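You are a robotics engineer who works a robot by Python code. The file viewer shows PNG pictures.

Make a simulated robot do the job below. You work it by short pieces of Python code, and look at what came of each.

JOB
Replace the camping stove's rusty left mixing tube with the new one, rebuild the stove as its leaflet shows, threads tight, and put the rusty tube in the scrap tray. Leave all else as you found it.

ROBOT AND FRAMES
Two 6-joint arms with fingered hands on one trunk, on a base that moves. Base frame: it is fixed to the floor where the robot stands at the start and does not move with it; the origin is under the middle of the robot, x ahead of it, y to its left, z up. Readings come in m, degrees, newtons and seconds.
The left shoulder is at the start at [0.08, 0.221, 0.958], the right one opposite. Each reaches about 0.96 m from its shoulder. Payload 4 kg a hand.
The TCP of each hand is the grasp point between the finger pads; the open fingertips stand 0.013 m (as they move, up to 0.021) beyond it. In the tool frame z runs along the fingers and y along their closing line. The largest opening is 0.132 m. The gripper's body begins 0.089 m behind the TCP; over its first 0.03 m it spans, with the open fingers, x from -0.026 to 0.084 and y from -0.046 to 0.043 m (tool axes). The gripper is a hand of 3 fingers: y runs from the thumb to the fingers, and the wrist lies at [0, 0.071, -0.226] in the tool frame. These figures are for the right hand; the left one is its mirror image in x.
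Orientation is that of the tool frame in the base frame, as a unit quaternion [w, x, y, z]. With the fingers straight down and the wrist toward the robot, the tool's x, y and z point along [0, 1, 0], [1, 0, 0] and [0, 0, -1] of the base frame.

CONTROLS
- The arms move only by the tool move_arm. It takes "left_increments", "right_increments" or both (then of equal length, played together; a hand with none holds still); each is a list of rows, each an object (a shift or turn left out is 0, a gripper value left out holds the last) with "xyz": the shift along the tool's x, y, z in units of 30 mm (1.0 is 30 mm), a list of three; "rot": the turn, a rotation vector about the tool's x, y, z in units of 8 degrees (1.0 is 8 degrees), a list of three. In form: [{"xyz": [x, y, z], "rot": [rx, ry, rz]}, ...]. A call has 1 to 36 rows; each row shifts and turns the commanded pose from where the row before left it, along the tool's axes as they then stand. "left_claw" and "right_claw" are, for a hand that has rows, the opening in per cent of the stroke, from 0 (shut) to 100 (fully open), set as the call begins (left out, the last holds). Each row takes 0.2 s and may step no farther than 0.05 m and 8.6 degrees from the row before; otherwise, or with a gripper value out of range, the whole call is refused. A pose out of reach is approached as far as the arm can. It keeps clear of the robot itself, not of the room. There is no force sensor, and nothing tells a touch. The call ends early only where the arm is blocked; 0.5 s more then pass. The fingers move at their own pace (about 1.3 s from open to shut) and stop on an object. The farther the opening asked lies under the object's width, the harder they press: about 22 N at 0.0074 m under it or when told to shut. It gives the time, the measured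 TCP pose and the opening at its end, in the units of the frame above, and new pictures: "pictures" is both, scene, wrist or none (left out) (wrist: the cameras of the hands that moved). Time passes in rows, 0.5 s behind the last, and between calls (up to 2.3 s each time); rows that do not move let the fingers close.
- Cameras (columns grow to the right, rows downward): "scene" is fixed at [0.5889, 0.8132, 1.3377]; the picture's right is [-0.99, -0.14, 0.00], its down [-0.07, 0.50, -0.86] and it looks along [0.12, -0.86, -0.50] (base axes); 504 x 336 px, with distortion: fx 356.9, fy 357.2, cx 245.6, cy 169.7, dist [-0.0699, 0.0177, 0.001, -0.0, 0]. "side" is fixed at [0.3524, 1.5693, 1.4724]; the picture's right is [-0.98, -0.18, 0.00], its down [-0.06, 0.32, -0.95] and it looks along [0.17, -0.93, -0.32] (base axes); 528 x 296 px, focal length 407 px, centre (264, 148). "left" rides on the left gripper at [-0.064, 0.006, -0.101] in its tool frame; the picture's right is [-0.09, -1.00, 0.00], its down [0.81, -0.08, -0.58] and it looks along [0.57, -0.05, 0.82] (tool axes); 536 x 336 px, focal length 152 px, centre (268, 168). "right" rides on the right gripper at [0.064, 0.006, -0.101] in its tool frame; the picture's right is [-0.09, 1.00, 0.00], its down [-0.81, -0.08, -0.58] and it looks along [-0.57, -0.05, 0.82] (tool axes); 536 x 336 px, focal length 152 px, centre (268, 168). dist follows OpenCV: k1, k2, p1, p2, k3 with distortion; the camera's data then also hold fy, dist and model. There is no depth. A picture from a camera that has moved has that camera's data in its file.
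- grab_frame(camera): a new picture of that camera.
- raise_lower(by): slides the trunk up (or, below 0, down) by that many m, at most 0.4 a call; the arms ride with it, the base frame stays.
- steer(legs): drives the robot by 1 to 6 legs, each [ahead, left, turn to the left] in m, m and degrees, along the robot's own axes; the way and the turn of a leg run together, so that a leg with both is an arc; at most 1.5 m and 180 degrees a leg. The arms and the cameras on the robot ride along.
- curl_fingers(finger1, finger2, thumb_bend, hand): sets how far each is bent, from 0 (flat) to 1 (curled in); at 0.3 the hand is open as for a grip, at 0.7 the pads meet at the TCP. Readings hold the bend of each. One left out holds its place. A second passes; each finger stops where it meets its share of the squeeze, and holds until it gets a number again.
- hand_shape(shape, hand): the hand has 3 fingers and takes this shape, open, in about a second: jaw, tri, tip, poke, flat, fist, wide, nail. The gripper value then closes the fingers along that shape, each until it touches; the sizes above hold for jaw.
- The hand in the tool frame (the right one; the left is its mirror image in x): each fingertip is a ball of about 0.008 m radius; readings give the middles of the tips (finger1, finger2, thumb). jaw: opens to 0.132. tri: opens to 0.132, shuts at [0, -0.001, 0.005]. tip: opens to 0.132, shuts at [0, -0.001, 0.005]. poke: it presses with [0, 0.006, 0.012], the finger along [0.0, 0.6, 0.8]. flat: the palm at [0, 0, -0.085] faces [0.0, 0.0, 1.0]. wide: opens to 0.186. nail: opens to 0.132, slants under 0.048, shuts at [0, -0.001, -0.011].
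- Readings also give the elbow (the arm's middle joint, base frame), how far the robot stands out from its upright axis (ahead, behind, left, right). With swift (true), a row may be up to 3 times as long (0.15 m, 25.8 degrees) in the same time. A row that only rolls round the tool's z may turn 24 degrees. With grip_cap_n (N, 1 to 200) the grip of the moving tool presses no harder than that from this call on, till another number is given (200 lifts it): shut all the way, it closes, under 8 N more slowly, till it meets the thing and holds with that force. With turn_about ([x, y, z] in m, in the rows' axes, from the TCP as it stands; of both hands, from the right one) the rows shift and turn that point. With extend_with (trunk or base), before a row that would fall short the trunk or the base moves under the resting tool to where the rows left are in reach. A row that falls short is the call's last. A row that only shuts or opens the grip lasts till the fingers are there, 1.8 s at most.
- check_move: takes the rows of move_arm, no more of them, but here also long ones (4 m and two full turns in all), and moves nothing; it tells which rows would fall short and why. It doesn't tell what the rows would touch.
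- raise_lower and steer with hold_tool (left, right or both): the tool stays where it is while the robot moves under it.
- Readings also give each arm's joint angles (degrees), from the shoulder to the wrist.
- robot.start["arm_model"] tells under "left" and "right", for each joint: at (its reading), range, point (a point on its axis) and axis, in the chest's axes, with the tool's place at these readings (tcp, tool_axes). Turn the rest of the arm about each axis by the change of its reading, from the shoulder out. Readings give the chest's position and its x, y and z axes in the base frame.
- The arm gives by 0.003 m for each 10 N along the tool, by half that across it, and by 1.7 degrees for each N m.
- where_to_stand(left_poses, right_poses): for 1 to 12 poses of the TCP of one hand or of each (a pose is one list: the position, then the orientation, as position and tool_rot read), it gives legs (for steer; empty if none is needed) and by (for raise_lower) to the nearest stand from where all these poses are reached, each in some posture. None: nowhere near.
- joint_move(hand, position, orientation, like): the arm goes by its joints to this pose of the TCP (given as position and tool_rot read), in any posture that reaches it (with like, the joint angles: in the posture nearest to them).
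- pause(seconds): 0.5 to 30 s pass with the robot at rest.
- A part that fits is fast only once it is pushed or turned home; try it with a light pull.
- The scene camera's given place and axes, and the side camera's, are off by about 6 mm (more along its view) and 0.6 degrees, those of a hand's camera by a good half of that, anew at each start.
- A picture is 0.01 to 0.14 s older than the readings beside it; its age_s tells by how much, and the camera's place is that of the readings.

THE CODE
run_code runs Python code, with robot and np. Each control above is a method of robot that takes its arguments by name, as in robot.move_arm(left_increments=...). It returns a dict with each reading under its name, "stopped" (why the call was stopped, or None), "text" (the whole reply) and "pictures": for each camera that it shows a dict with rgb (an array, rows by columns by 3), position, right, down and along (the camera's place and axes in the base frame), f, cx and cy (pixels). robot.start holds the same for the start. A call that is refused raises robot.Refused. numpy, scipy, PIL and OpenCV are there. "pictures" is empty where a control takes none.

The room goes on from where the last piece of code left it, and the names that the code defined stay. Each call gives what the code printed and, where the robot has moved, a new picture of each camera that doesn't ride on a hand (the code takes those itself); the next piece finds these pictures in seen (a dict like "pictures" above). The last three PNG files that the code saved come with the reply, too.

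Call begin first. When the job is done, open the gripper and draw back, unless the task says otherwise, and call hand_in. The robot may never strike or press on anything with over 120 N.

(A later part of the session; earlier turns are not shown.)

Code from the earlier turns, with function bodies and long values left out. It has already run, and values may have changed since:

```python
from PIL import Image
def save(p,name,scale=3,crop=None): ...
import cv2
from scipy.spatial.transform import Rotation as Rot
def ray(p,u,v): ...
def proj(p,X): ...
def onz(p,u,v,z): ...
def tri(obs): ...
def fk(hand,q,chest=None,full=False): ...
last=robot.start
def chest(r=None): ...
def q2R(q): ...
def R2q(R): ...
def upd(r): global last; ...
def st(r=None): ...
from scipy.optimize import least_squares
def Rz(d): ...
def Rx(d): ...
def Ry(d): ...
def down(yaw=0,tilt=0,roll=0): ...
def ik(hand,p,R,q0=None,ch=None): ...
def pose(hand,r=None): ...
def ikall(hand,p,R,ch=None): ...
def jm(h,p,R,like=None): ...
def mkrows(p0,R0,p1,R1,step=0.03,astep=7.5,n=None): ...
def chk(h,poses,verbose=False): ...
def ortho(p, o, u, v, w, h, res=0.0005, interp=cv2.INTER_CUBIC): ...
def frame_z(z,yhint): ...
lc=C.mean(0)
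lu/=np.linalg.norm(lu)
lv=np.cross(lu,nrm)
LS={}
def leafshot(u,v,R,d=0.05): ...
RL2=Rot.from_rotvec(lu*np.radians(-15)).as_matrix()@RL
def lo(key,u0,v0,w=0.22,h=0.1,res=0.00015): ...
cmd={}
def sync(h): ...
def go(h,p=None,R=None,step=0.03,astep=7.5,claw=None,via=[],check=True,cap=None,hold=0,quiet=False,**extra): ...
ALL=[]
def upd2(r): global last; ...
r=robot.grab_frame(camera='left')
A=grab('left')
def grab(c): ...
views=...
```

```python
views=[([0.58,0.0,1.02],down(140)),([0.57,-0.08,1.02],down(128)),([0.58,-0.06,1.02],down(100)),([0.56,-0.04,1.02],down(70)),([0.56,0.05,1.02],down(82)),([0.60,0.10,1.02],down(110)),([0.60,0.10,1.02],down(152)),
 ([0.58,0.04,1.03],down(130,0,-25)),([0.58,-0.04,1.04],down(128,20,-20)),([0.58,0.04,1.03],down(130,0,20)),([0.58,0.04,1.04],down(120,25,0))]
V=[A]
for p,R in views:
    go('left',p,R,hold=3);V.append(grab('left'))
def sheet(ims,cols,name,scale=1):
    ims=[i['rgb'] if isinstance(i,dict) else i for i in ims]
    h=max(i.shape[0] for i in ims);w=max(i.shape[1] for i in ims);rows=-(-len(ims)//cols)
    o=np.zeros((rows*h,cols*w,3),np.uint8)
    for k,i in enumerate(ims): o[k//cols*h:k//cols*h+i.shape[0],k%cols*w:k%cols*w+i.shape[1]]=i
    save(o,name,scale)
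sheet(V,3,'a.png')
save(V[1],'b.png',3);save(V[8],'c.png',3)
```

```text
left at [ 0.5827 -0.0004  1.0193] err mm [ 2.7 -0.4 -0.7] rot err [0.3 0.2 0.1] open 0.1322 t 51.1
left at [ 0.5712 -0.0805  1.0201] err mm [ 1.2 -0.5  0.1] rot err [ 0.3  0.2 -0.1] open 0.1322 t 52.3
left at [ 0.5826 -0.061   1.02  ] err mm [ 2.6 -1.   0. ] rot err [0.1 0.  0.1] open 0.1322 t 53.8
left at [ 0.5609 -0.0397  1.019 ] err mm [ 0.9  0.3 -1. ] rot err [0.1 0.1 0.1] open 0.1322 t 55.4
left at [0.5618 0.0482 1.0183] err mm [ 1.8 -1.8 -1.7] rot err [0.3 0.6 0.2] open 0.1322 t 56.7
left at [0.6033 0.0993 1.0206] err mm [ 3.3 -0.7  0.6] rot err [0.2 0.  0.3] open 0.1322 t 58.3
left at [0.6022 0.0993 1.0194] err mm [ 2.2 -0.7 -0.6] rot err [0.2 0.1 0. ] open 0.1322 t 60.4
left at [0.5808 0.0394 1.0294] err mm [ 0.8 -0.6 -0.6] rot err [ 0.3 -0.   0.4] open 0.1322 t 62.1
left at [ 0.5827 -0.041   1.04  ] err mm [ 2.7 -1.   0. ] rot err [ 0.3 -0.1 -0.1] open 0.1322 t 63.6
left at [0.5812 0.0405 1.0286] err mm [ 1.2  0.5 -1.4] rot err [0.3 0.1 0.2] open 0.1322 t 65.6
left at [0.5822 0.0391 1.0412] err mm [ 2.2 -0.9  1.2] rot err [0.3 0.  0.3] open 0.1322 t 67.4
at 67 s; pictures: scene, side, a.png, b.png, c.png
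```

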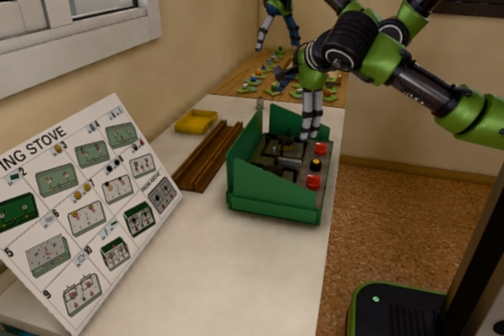

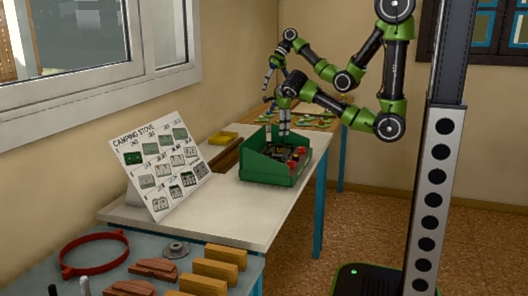

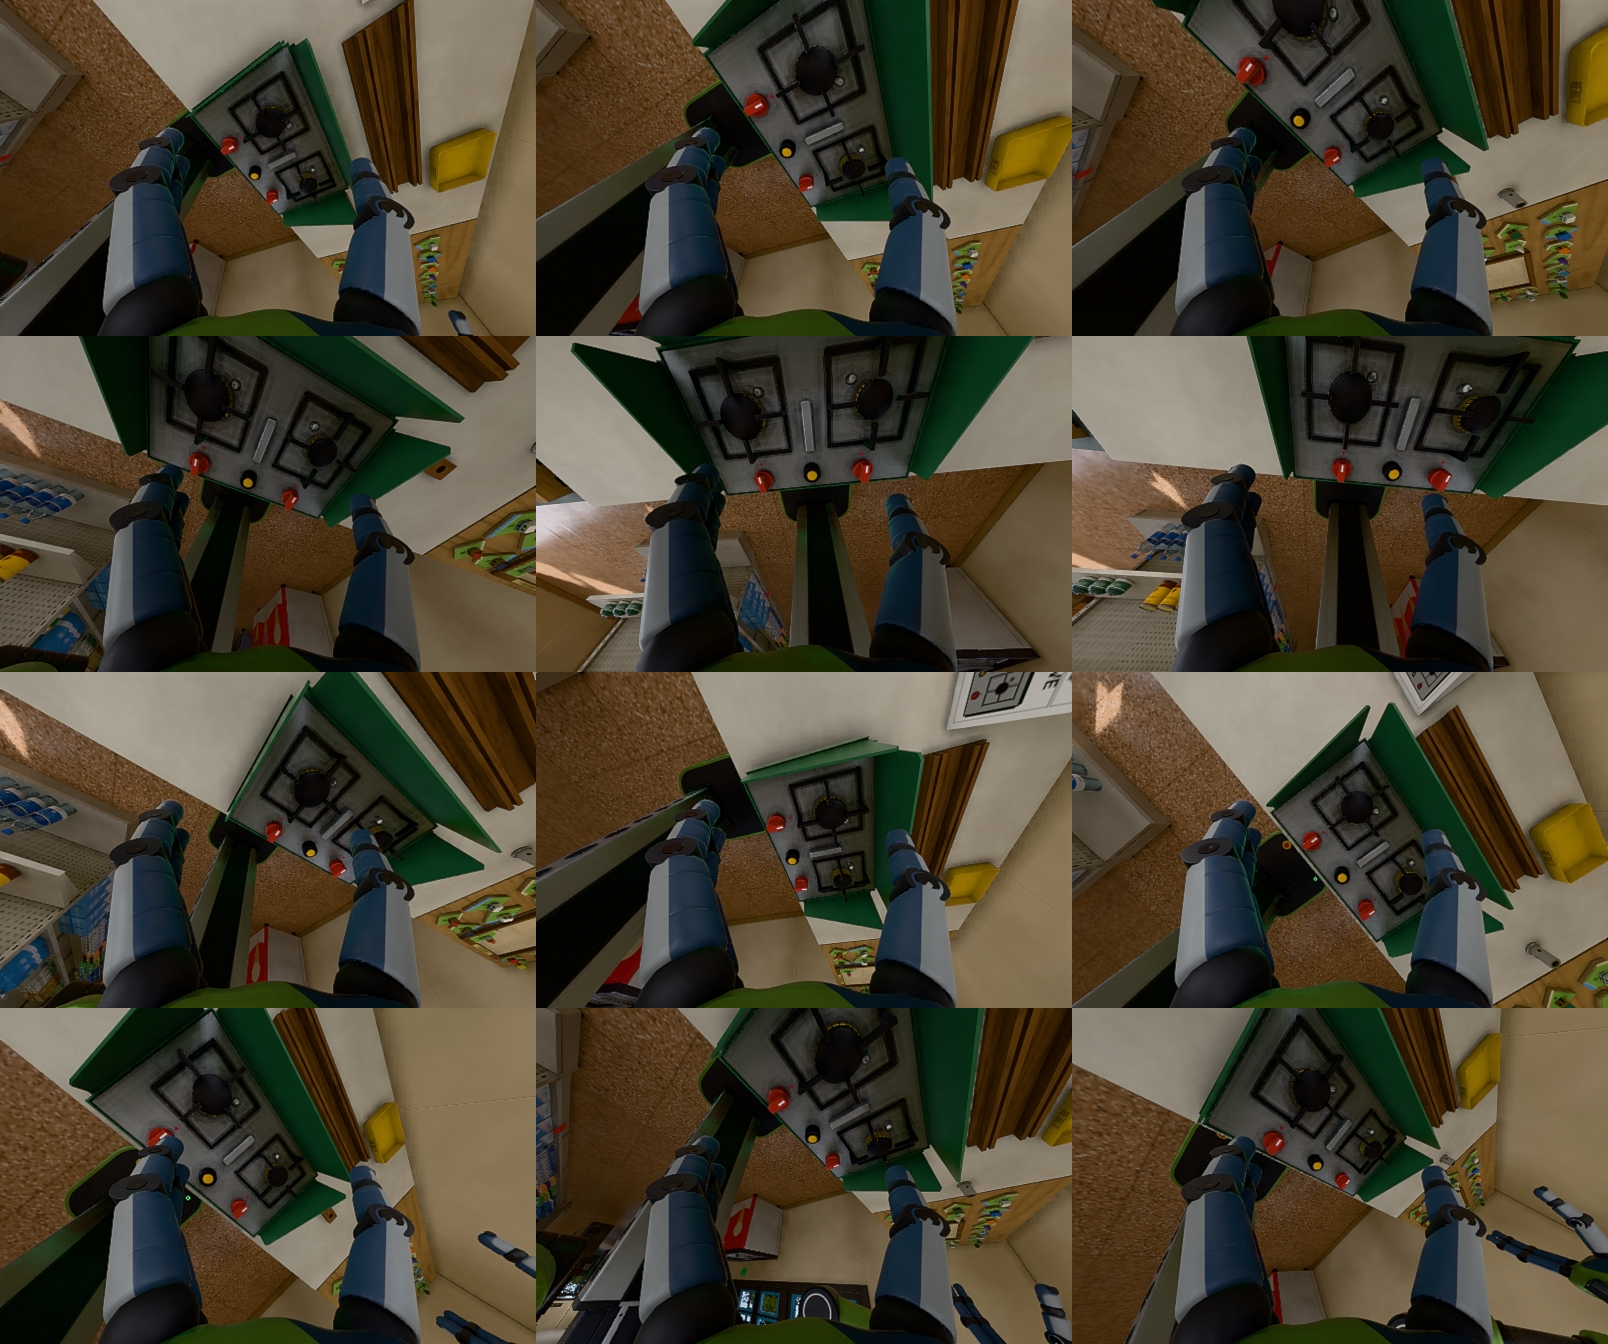

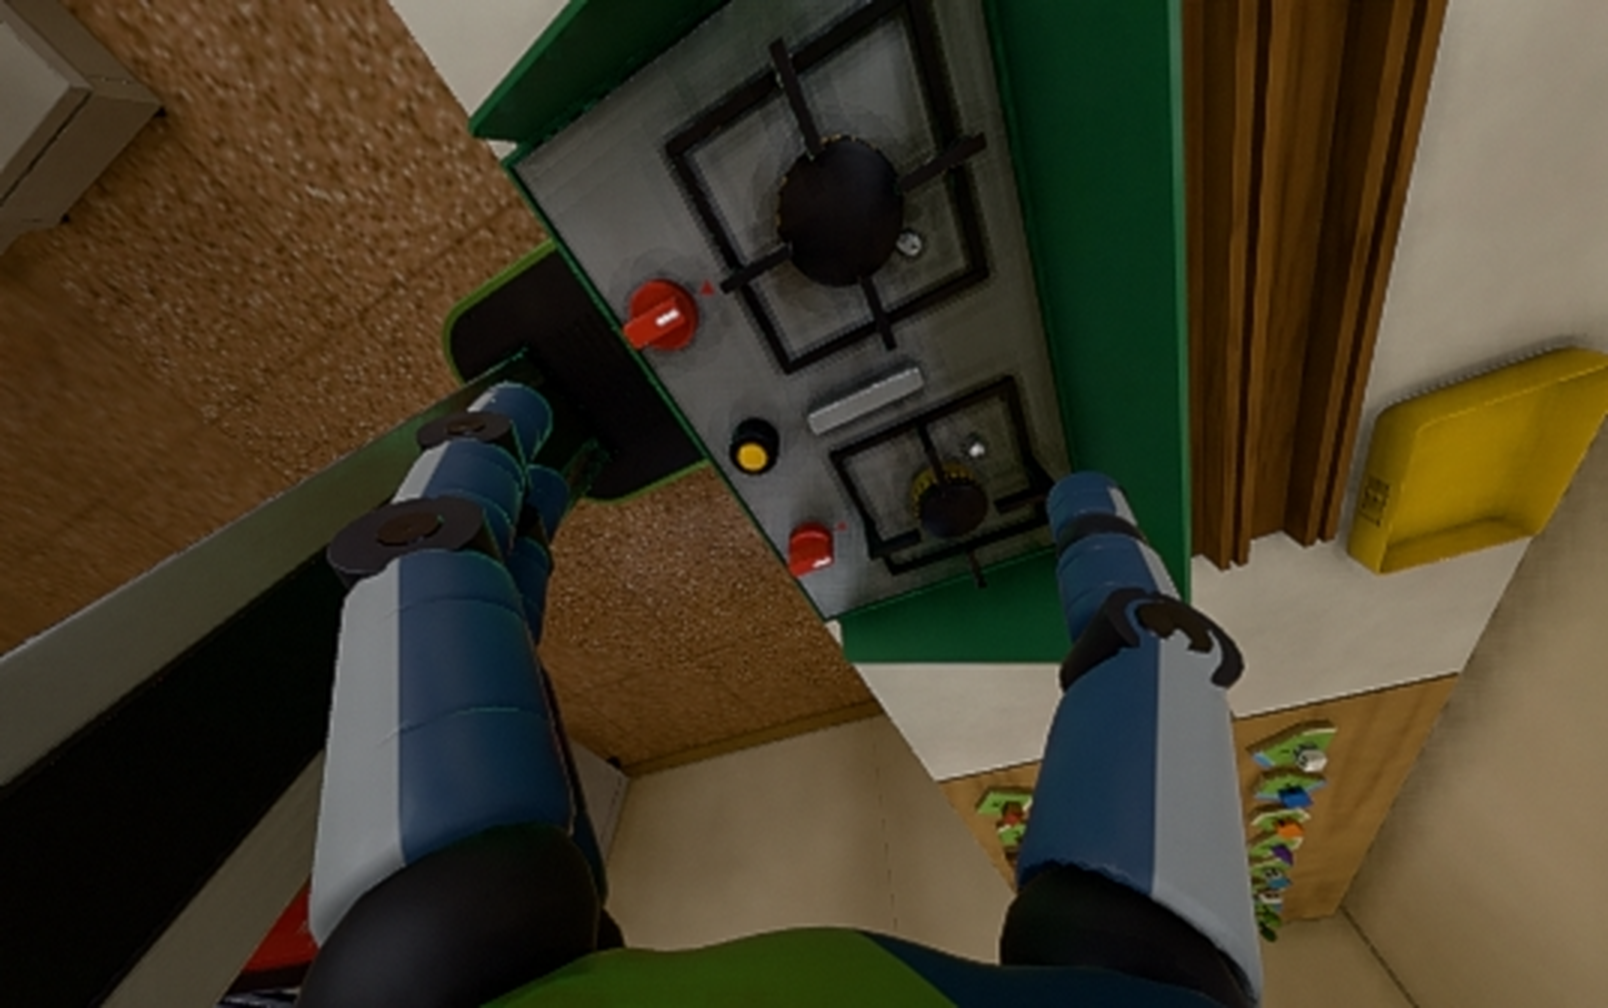

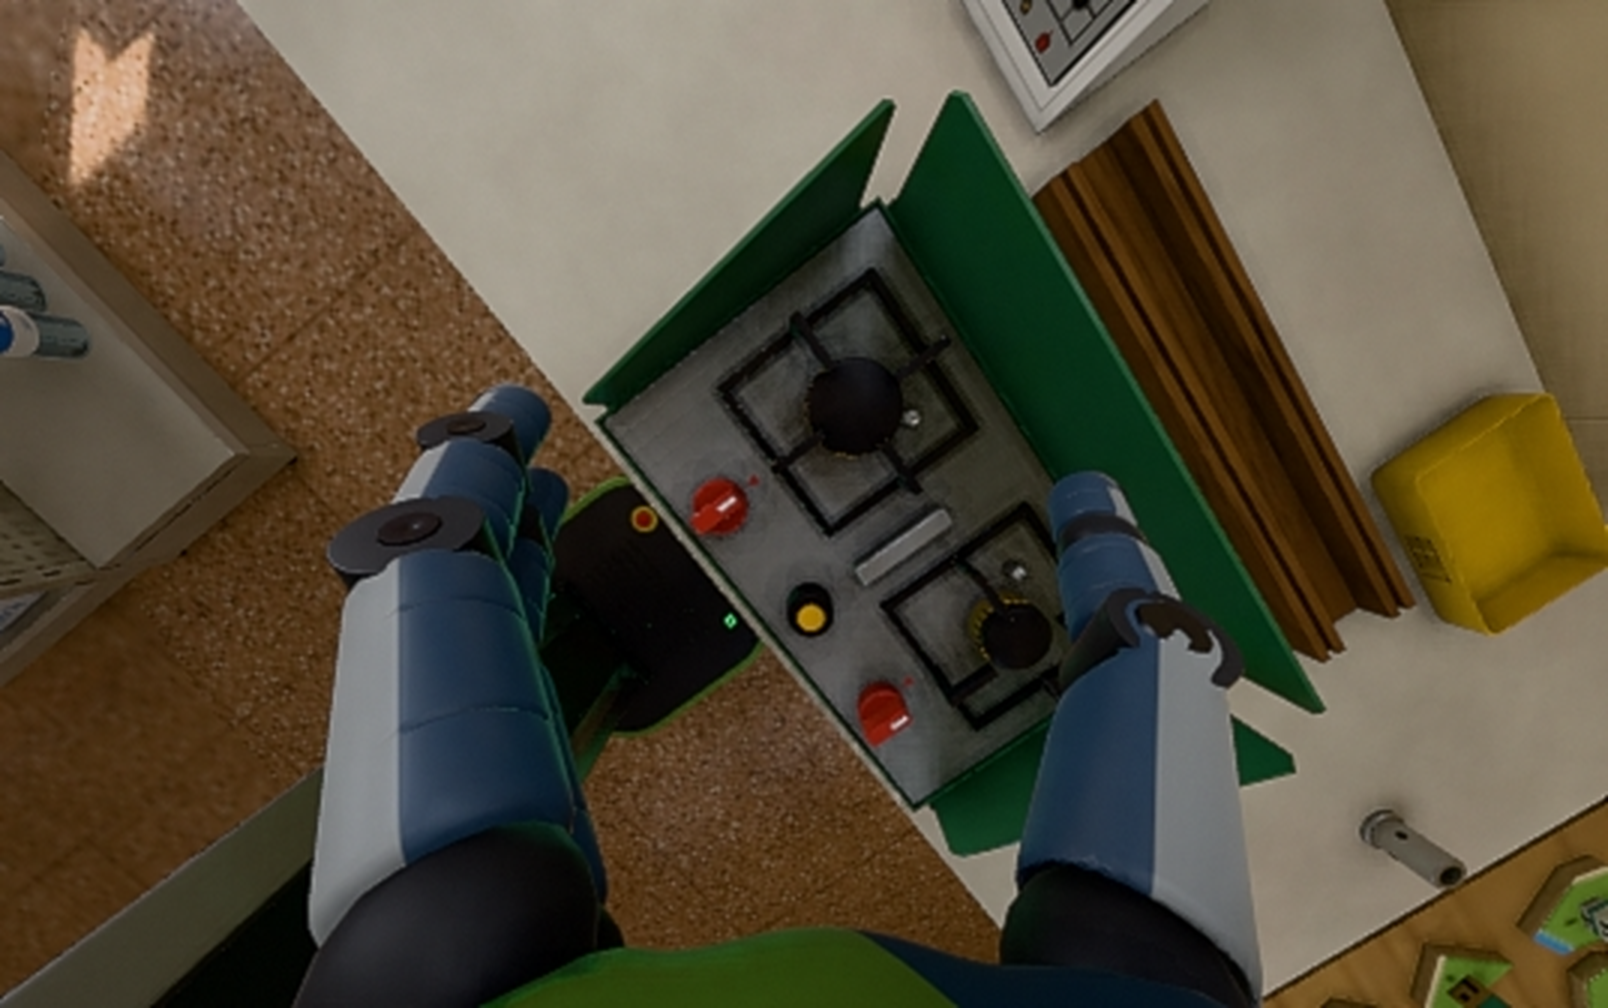

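```python
def blob(p,X,kind,rad=10):
    uv=proj(p,X)[0];im=p['rgb'].astype(float);H,W=im.shape[:2]
    u0,v0=int(uv[0]),int(uv[1])
    if not(rad<u0<W-rad and rad<v0<H-rad): return None
    s=im[v0-rad:v0+rad+1,u0-rad:u0+rad+1];r,g,b=s[...,0],s[...,1],s[...,2]
    if kind=='yellow': w=np.minimum(r,g*1.2)-b
    elif kind=='red': w=r-np.maximum(g,b)
    elif kind=='white': w=np.minimum(g,b)
    m=w.max();lo=np.median(w)
    if m-lo<(15 if kind=='red' else 40): return None
    w=np.clip((w-lo)/(m-lo)-0.25,0,0.5)
    n,lab=cv2.connectedComponents((w>0).astype(np.uint8))
    yy,xx=np.mgrid[:w.shape[0],:w.shape[1]];best=None
    for k in range(1,n):
        ww=w*(lab==k);c=np.array([(ww*xx).sum(),(ww*yy).sum()])/ww.sum()
        if ww.sum()<0.6: continue
        d=np.linalg.norm(c-rad)
        if best is None or d<best[0]: best=(d,c)
    if best is None: return None
    return best[1]+[u0-rad+0.5,v0-rad+0.5]
for nm,a,b in [('yel',(753,457),(811,617)),('markL',(708,289),(754,482)),('markR',(841,526),(908,682)),('whL',(667,318),(725,503)),('whR',(821,563),(897,722)),('plateFL',(513,166),(604,424)),('plateFR',(828,617),(917,802)),('handle a',(815,424),(866,574)),('handle b',(917,378),(944,518)),('capL',(840,212),(856,405)),('capR',(952,510),(1018,638))]:
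    print(nm,tri([(V[1],a[0]/3,a[1]/3),(V[8],b[0]/3,b[1]/3)]))
for nm,X,kind in [('yel',[0.51,-0.05,0.9],'yellow')]:
    obs=[(p,*blob(p,X,kind,16)) for p in V if blob(p,X,kind,16) is not None];print(len(obs),tri(obs))
```

```text
yel (array([ 0.5128, -0.044 ,  0.8688]), [0.0005, 0.0005])
markL (array([0.5458, 0.0429, 0.8385]), [0.0011, 0.0011])
markR (array([ 0.5194, -0.1406,  0.8414]), [0.0008, 0.0008])
whL (array([0.5297, 0.0467, 0.8763]), [0.0001, 0.0001])
whR (array([ 0.5039, -0.1333,  0.8794]), [0.0001, 0.0001])
plateFL (array([0.5057, 0.1377, 0.844 ]), [0.0014, 0.0014])
plateFR (array([ 0.4579, -0.2167,  0.8462]), [0.0004, 0.0004])
handle a (array([ 0.5582, -0.0462,  0.8731]), [0.0011, 0.0011])
handle b (array([ 0.6197, -0.0645,  0.8497]), [0.0004, 0.0004])
capL (array([0.6254, 0.0342, 0.8765]), [0.0014, 0.0014])
capR (array([ 0.5983, -0.1532,  0.868 ]), [0.001, 0.001])
12 (array([ 0.5133, -0.0418,  0.8747]), [0.0013, 0.0016, 0.0008, 0.0007, 0.002, 0.0013, 0.0014, 0.0011, 0.0011, 0.0004, 0.0012, 0.0017])
at 67 s; pictures: none, as the robot has not moved
```

```python
CAL={'left':np.zeros(6),'right':np.zeros(6)}
def corr(p,c=None,extra=None):
    if p.get('cam') not in CAL or p.get('corr'): return p
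    c=CAL[p['cam']] if c is None else c
    if extra is not None: c=c+extra
    M=np.stack([p['right'],p['down'],p['along']],1)
    q=dict(p);q['position']=p['position']+M@c[:3]/1000;M=M@Rot.from_rotvec(np.radians(c[3:6])).as_matrix()
    q['right'],q['down'],q['along']=M[:,0],M[:,1],M[:,2];q['corr']=True
    return q
def patch(p,X,size,res):
    return ortho(p,np.array(X)+[-size/2,-size/2,0],[0,1,0],[1,0,0],size+res/2,size+res/2,res,cv2.INTER_LINEAR)
def match(p,ref,X,size,res,search):
    a=cv2.cvtColor(patch(ref,X,size,res),cv2.COLOR_RGB2GRAY).astype(np.float32);b=patch(p,X,size+2*search,res)
    if (b.sum(2)==0).mean()>0.02 or a.std()<1.5: return None
    b=cv2.cvtColor(b,cv2.COLOR_RGB2GRAY).astype(np.float32)
    a=a-cv2.GaussianBlur(a,(0,0),8);b=b-cv2.GaussianBlur(b,(0,0),8)
    r=cv2.matchTemplate(b,a,cv2.TM_CCOEFF_NORMED);_,mx,_,(j,i)=cv2.minMaxLoc(r)
    if not(0<i<r.shape[0]-1 and 0<j<r.shape[1]-1): return None
    f=lambda a,b,c:0.5*(a-c)/(a-2*b+c)
    d=np.array([(i+f(*r[i-1:i+2,j]))*res-search,(j+f(*r[i,j-1:j+2]))*res-search,0])
    return proj(p,np.array(X)+d)[0],mx,d
tracks=[]
for nm,X,kind,rad in [('yel',[0.5133,-0.0418,0.8747],'yellow',12),('markL',[0.546,0.044,0.843],'red',4),('markR',[0.5194,-0.139,0.843],'red',4),('whL',[0.5297,0.0477,0.878],'white',7),('whR',[0.5039,-0.1333,0.879],'white',7)]:
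    obs=[(i,blob(p,X,kind,rad)) for i,p in enumerate(V)];obs=[(i,uv) for i,uv in obs if uv is not None]
    Xn,res=tri([(V[i],*uv) for i,uv in obs]);print(nm,Xn,res)
    obs=[o for o,r_ in zip(obs,res) if r_<0.003];tracks.append([nm,Xn,obs,False])
for x in np.arange(-0.2,0.5,0.16):
  for y in np.arange(-0.9,1.0,0.16):
    X=[x,y,0];best=[]
    for ri in (0,6,8):
        obs=[]
        for i,p in enumerate(V):
            m=match(p,V[ri],X,0.16,0.003,0.036)
            if m and m[1]>0.55 and np.linalg.norm(m[2])<0.035:
                u,v=m[0].astype(int);c=p['rgb'][max(v-4,0):v+5,max(u-4,0):u+5].reshape(-1,3).mean(0)
                if c[0]>1.3*c[1] and c[0]>40: obs.append((i,m[0]))
        if len(obs)>len(best): best=obs
    if len(best)>=3: tracks.append(['floor',np.array(X,float),best,True])
print(len(tracks),[len(t[2]) for t in tracks])
def BA(V,tracks,sig=(0.6,0.08),c0=None):
    nv=len(V);nt=len(tracks)
    def f(x):
        c=x[:6];e=x[6:6+6*nv].reshape(nv,6);Xs=x[6+6*nv:].reshape(nt,3)/1000
        cams=[corr(p,c,e[i]) for i,p in enumerate(V)];r=[c[:3]/4,c[3:]/0.4,(e[:,:3]/sig[0]).ravel(),(e[:,3:]/sig[1]).ravel()]
        for t,X in zip(tracks,Xs):
            for i,uv in t[2]: r.append((proj(cams[i],X)[0]-uv)/0.25)
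            if t[3]: r.append([(X[2]-t[1][2])/0.001])
        return np.concatenate(r)
    x0=np.r_[np.zeros(6) if c0 is None else c0,np.zeros(6*nv),np.concatenate([t[1] for t in tracks])*1000]
    s=least_squares(f,x0,loss='soft_l1',max_nfev=25)
    cov=np.linalg.inv(s.jac.T@s.jac)
    print('cal',s.x[:6],'sd',np.sqrt(np.diag(cov))[:6],'rms',np.sqrt((s.fun**2).mean()))
    return s.x[:6],s.x[6:6+6*nv].reshape(nv,6),s.x[6+6*nv:].reshape(nt,3)/1000
c,e,Xs=BA(V,tracks);print(e.round(2));print(Xs[:5])
```

```text
yel [ 0.5133 -0.0418  0.8748] [0.0013, 0.0016, 0.0008, 0.0007, 0.002, 0.0013, 0.0014, 0.0011, 0.0011, 0.0004, 0.0013, 0.0017]
markL [0.5469 0.0438 0.8506] [0.0011, 0.0017, 0.0006, 0.0004, 0.0022, 0.0017, 0.0012, 0.001, 0.0013, 0.0003, 0.0014, 0.0018]
markR [ 0.521  -0.1322  0.8548] [0.0099, 0.0017, 0.0019, 0.0023, 0.0002, 0.0009, 0.0013, 0.003, 0.0019, 0.0012, 0.0035, 0.0029]
whL [0.53   0.0463 0.8812] [0.0016, 0.0019, 0.001, 0.0001, 0.0021, 0.0015, 0.0011, 0.0011, 0.0013, 0.0024, 0.0012, 0.0017]
whR [ 0.5059 -0.131   0.885 ] [0.0072, 0.002, 0.0013, 0.0008, 0.0019, 0.0009, 0.0008, 0.0018, 0.0003, 0.0012, 0.0019, 0.0017]
19 [12, 12, 9, 12, 11, 7, 10, 12, 11, 8, 7, 6, 5, 3, 4, 9, 6, 5, 4]
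cal [-1.8021 -1.6494  3.0025  0.1571 -0.1986  0.014 ] sd [0.6474 0.8371 0.9703 0.0682 0.0855 0.0966] rms 0.6252102413693559
[[-0.48 -0.07 -0.11  0.01  0.01  0.05]
 [ 0.11  0.57  0.03  0.05 -0.03 -0.04]
 [ 0.39  0.17 -0.23  0.02 -0.05 -0.05]
 [-0.81  0.31  0.29 -0.01  0.03 -0.01]
 [ 0.74 -0.34 -0.08 -0.04 -0.02 -0.  ]
 [-0.47  0.16 -0.01  0.06  0.01  0.06]
 [ 0.08 -0.24  0.24  0.06  0.01 -0.06]
 [ 0.6   0.08 -0.08 -0.04  0.04 -0.  ]
 [-0.46  0.19  0.01 -0.07 -0.01  0.04]
 [-0.24 -0.29 -0.14 -0.06 -0.06 -0.  ]
 [-0.06 -0.26 -0.01 -0.03  0.07 -0.01]
 [ 0.61 -0.23  0.17  0.04 -0.    0.02]]
[[ 0.5129 -0.0391  0.8722]
 [ 0.5465  0.0461  0.8486]
 [ 0.5209 -0.1308  0.8492]
 [ 0.53    0.0486  0.8796]
 [ 0.5045 -0.1284  0.8801]]
at 67 s; pictures: none, as the robot has not moved
```

```python
CAL['left']=c.copy()
VC=[corr(p,c,e[i]) for i,p in enumerate(V)]
YAW=-8.23;O=np.array([0.5337,-0.0424,0]);RW=Rz(YAW);ex,ey,ez=RW.T
def W(x,y,z): return O+RW@np.array([x,y,z],float)
def toW(p): return RW.T@(np.array(p)-O)
def wdown(yaw=0,tilt=0,roll=0): return down(yaw+YAW,tilt,roll)
def topmap(p,z,x0,x1,y0,y1,res=0.0003,grid=0.02,gain=1.6):
    p=corr(p)
    im=ortho(p,W(x1,y1,z),-ey,-ex,y1-y0,x1-x0,res)
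    im=np.ascontiguousarray((255*np.clip(im/255*gain,0,1)**0.8).astype(np.uint8))
    if grid:
        for x in np.arange(np.ceil(x0/grid)*grid,x1,grid):
            v=int(round((x1-x)/res));cv2.putText(im,'%d'%round(x*1000),(2,v-2),0,0.4,(0,255,255),1)
            for y in np.arange(np.ceil(y0/grid)*grid,y1,grid):
                u=int(round((y1-y)/res));cv2.drawMarker(im,(u,v),(0,255,255),cv2.MARKER_CROSS,5,1)
        for y in np.arange(np.ceil(y0/grid)*grid,y1,grid):
            u=int(round((y1-y)/res));cv2.putText(im,'%d'%round(y*1000),(u-10,12),0,0.4,(0,255,255),1)
    return im
for nm,i in zip('abc',(4,5,8)):
    Image.fromarray(topmap(VC[i],0.849,-0.08,0.2,-0.22,0.22)).save(nm+'.png')
```

```text
at 67 s; pictures: a.png, b.png, c.png
```

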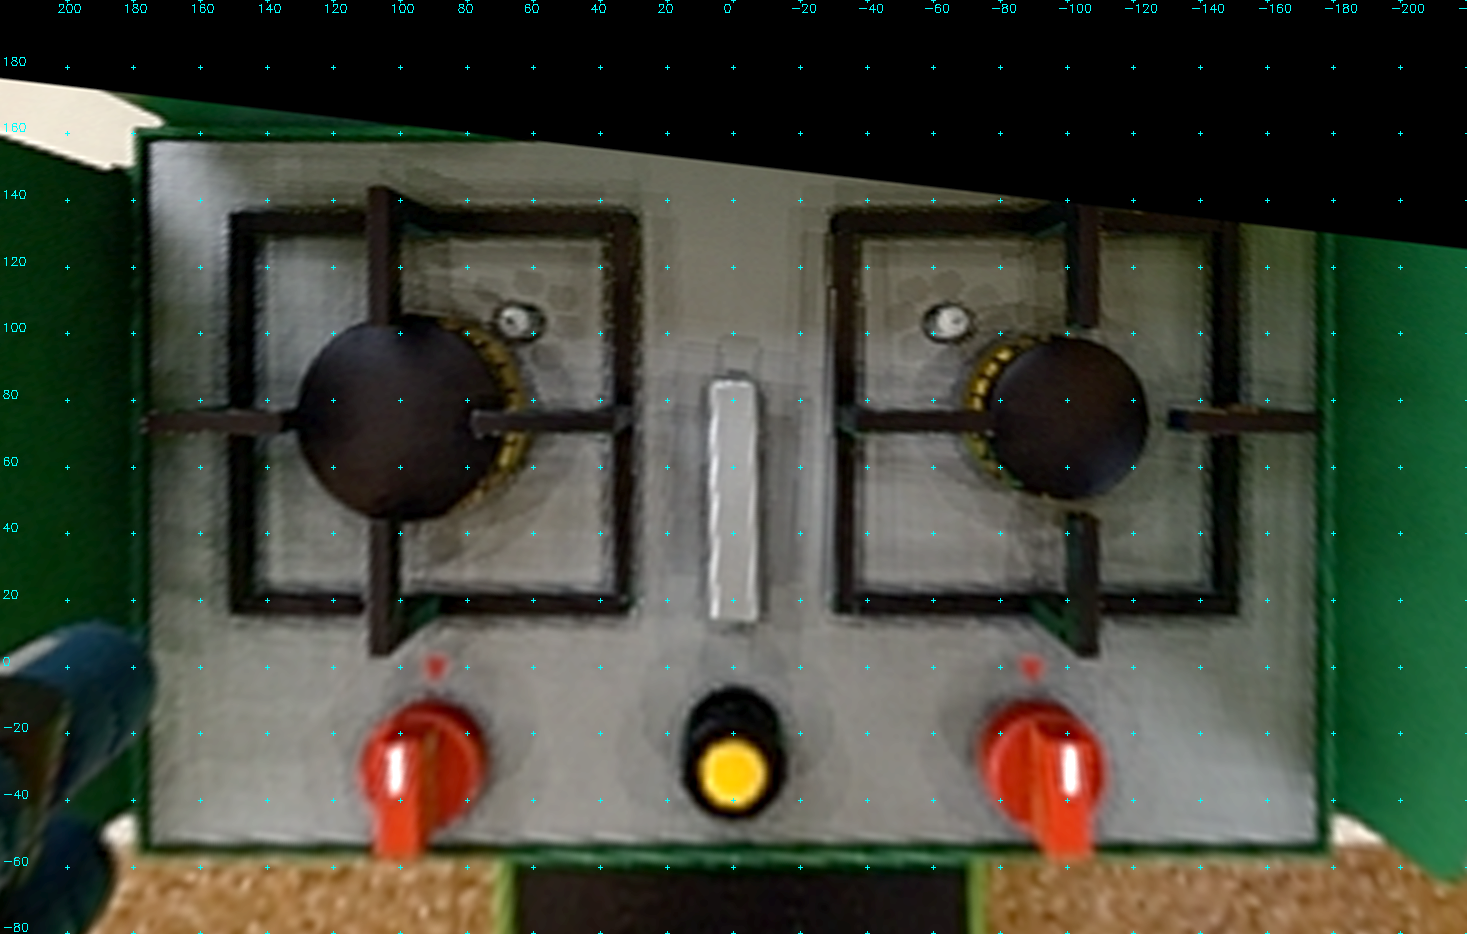

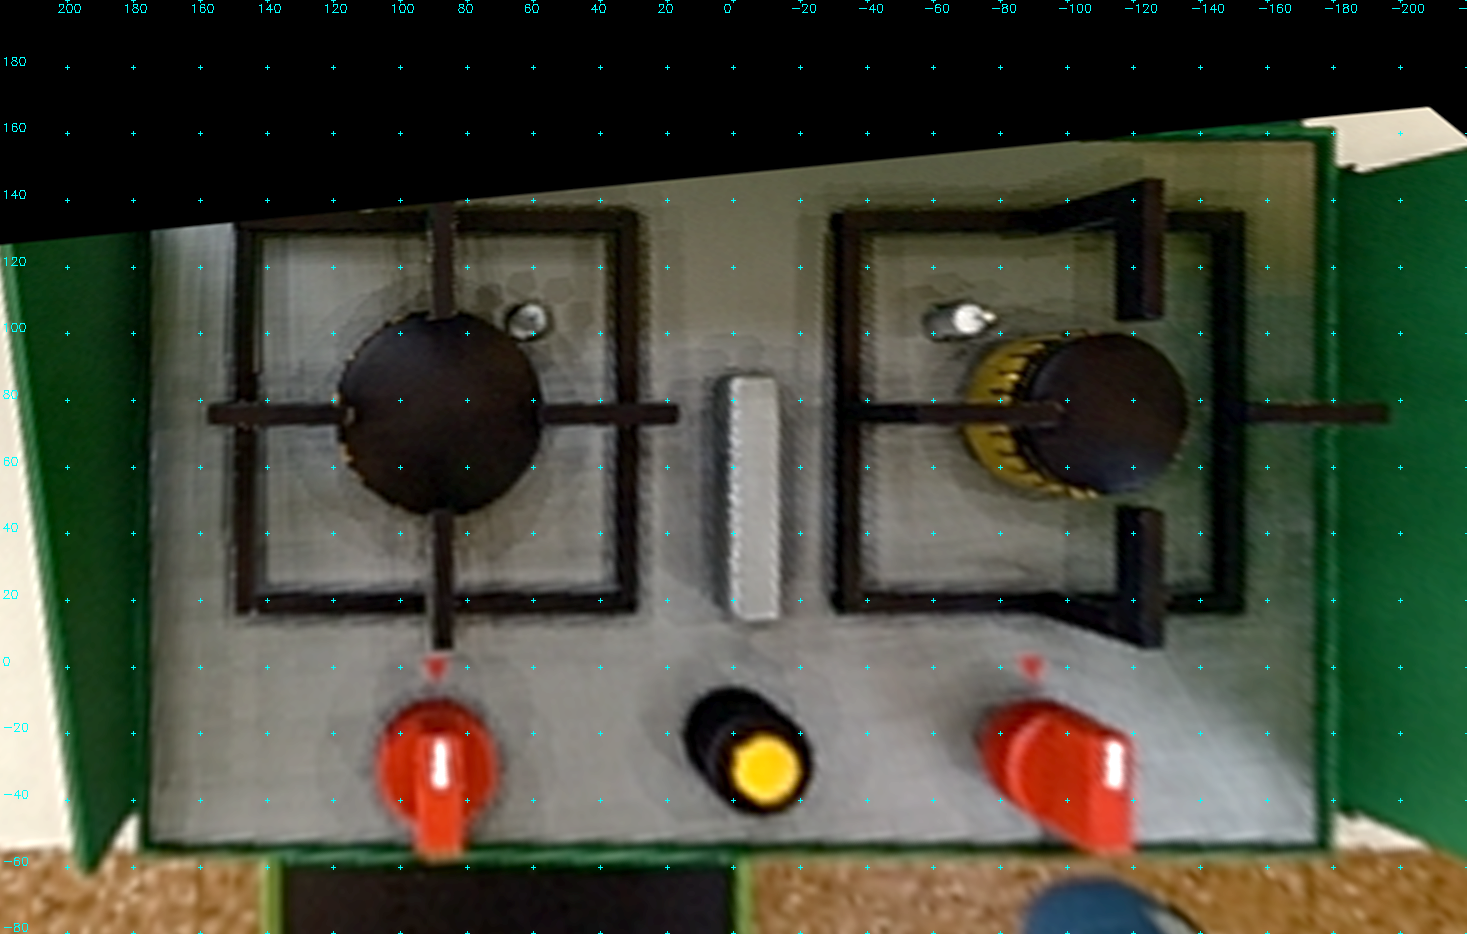

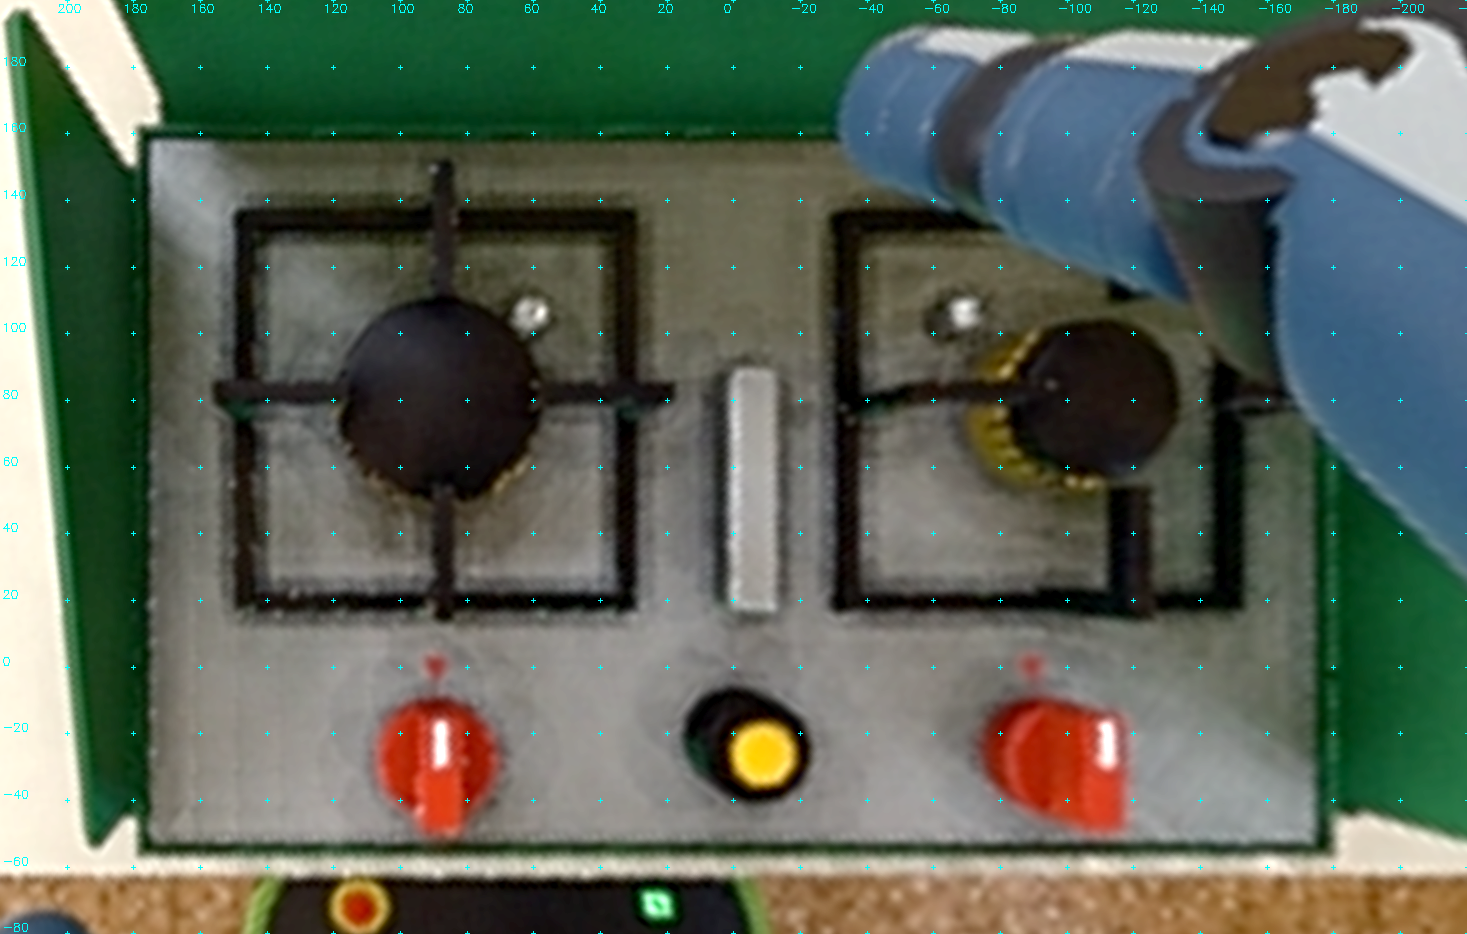

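```python
def fwd(pitch,yaw=0):
    return RW@Rz(yaw)@frame_z([np.cos(np.radians(pitch)),0,-np.sin(np.radians(pitch))],[0,1,0])
# bias of the tracked command: average of the readings
cmd['left']=(cmd['left'][0]+np.array([0.002,-0.0006,-0.0003]),Rot.from_rotvec(np.radians([0.25,0.12,0.13])).as_matrix()@cmd['left'][1])
go('left',W(-0.1,0.06,1.02),fwd(50))
F=[]
for p,R in [(W(-0.085,0.07,0.90),fwd(25)),(W(-0.085,-0.02,0.90),fwd(25,-20)),(W(-0.10,-0.02,0.86),fwd(10,-10))]:
    q,e_=ik('left',p,R);print(q.round(0),round(e_,3),[toW(x).round(3) for x in fk('left',q,chest(),True)[2][3:]])
```

```text
left at [0.4448 0.0311 1.0205] err mm [ 1.5 -0.2  0.5] rot err [-0.3  0.2  0.1] open 0.1322 t 69.6
[-43. -37.   0. 106.  -3.   3. 110.] 0.0 [array([-0.513,  0.347,  1.156]), array([-0.449,  0.287,  1.081]), array([-0.289,  0.141,  0.995]), array([-0.241,  0.096,  0.973])]
[-40. -31.   0. 103.  84. -22.  15.] 0.0 [array([-0.493,  0.318,  1.138]), array([-0.422,  0.259,  1.068]), array([-0.253,  0.116,  0.995]), array([-0.223,  0.057,  0.973])]
[-64. -25.   0.  81.  28.  29.  73.] 0.0 [array([-0.422,  0.324,  1.122]), array([-0.392,  0.261,  1.029]), array([-0.306,  0.088,  0.899]), array([-0.262,  0.035,  0.89 ])]
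at 70 s; pictures: scene, side
```

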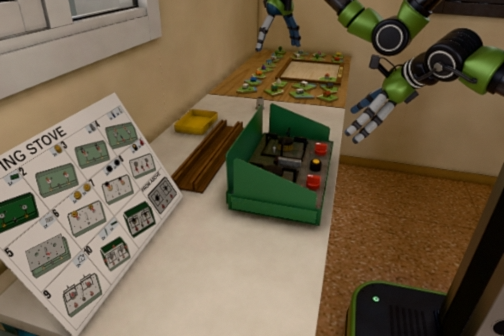

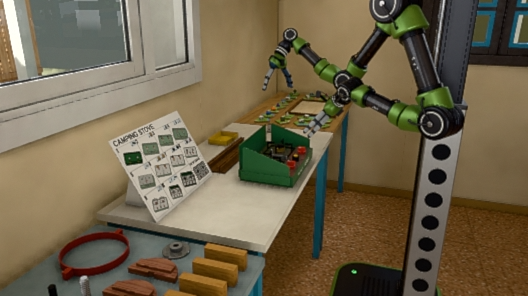

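```python
print(last['left_joint angles'])
for pitch in (35,20):
  for yaw in (0,15,30):
    for roll in (0,-30,-60):
      R=fwd(pitch,yaw)@Rz(roll);p=W(-0.08,0.07,0.89)
      q,e_=ik('left',p,R);cam=toW(p+R@[-0.064,0.006,-0.101])
      print(pitch,yaw,roll,q.round(0),round(e_,3),'cam',cam.round(3),[toW(x).round(2) for x in fk('left',q,chest(),True)[2][[3,5]]])
```

```text
[-33.8, -36.8, 0.0, 139.7, 19.9, -51.9, 103.5]
35 0 0 [-35. -36.   0. 110.  44. -14.  66.] 0.0 cam [-0.126  0.076  1.   ] [array([-0.52,  0.32,  1.15]), array([-0.26,  0.14,  1.02])]
35 0 -30 [-45. -36.   0. 104.  43.  15.  94.] 0.0 cam [-0.133  0.107  0.991] [array([-0.5 ,  0.35,  1.15]), array([-0.29,  0.13,  0.99])]
35 0 -60 [-58. -33.   0.  99.  63.  45. 102.] 0.0 cam [-0.147  0.128  0.97 ] [array([-0.46,  0.36,  1.14]), array([-0.3 ,  0.11,  0.97])]
35 15 0 [-52. -33.   0. 109. -50. -23. 172.] 0.029 cam [-0.126  0.064  1.   ] [array([-0.47,  0.35,  1.14]), array([-0.27,  0.09,  1.02])]
35 15 -30 [-62. -30.   0. 102.  85.  42.  60.] 0.0 cam [-0.14   0.092  0.991] [array([-0.44,  0.35,  1.13]), array([-0.29,  0.08,  0.99])]
35 15 -60 [-69. -26.   0.  95.  80.  66.  89.] 0.0 cam [-0.16   0.109  0.97 ] [array([-0.42,  0.33,  1.12]), array([-0.3 ,  0.05,  0.97])]
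35 30 0 [-55. -27.   0. 110. -44. -40. 172.] 0.171 cam [-0.123  0.052  1.   ] [array([-0.45,  0.33,  1.13]), array([-0.26,  0.05,  1.05])]
35 30 -30 [-68. -23.   0.  98.  93.  62.  56.] 0.0 cam [-0.144  0.076  0.991] [array([-0.41,  0.32,  1.12]), array([-0.29,  0.02,  0.99])]
35 30 -60 [-71. -18.   0.  90.  87.  82.  84.] 0.0 cam [-0.168  0.087  0.97 ] [array([-0.39,  0.29,  1.11]), array([-0.29, -0.01,  0.97])]
20 0 0 [-44. -35.   0. 100.  10.  11.  94.] 0.0 cam [-0.153  0.076  0.985] [array([-0.5 ,  0.34,  1.15]), array([-0.29,  0.14,  0.97])]
20 0 -30 [-52. -33.   0.  92.  31.  37.  99.] 0.0 cam [-0.157  0.107  0.974] [array([-0.47,  0.35,  1.14]), array([-0.3 ,  0.13,  0.93])]
20 0 -60 [-63. -28.   0.  85.  48.  64. 111.] 0.0 cam [-0.166  0.128  0.95 ] [array([-0.43,  0.34,  1.13]), array([-0.31,  0.11,  0.91])]
20 15 0 [-64. -30.   0.  97.  84.  35.  31.] 0.0 cam [-0.152  0.057  0.985] [array([-0.44,  0.35,  1.13]), array([-0.3 ,  0.08,  0.97])]
20 15 -30 [-69. -27.   0.  89.  66.  56.  71.] 0.0 cam [-0.164  0.086  0.974] [array([-0.42,  0.34,  1.13]), array([-0.31,  0.07,  0.93])]
20 15 -60 [-73. -21.   0.  81.  66.  79.  96.] 0.0 cam [-0.178  0.104  0.95 ] [array([-0.4 ,  0.31,  1.11]), array([-0.31,  0.04,  0.91])]
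20 30 0 [-60. -26.   0. 106. -55. -44. 172.] 0.325 cam [-0.146  0.039  0.985] [array([-0.43,  0.33,  1.12]), array([-0.27,  0.04,  1.02])]
20 30 -30 [-73. -19.   0.  84.  79.  72.  62.] 0.0 cam [-0.165  0.064  0.974] [array([-0.39,  0.29,  1.11]), array([-0.3 ,  0.01,  0.93])]
20 30 -60 [-74. -13.   0.  75.  74.  92.  89.] 0.0 cam [-0.183  0.078  0.95 ] [array([-0.38,  0.26,  1.1 ]), array([-0.3 , -0.02,  0.91])]
at 70 s; pictures: none, as the robot has not moved
```

```python
F=[]
go('left',W(-0.06,0.06,0.92),fwd(50),hold=3);F.append(grab('left'))
go('left',W(-0.06,-0.04,0.92),fwd(50,-10),hold=3);F.append(grab('left'))
def sv(p,name,crop=None,scale=3,gain=1.6):
    im=(255*np.clip(p['rgb']/255*gain,0,1)**0.8).astype(np.uint8);save(im,name,scale,crop)
sv(F[0],'a.png',(120,0,440,220),5);sv(F[1],'b.png',(120,0,440,220),5)
```

```text
left at [0.4832 0.026  0.9191] err mm [ 0.3  0.4 -0.9] rot err [-0.3  0.2  0.1] open 0.1322 t 71.0
left at [ 0.4688 -0.0742  0.9185] err mm [ 0.2 -0.8 -1.5] rot err [0.1 0.2 0.3] open 0.1322 t 72.5
at 73 s; pictures: scene, side, a.png, b.png
```

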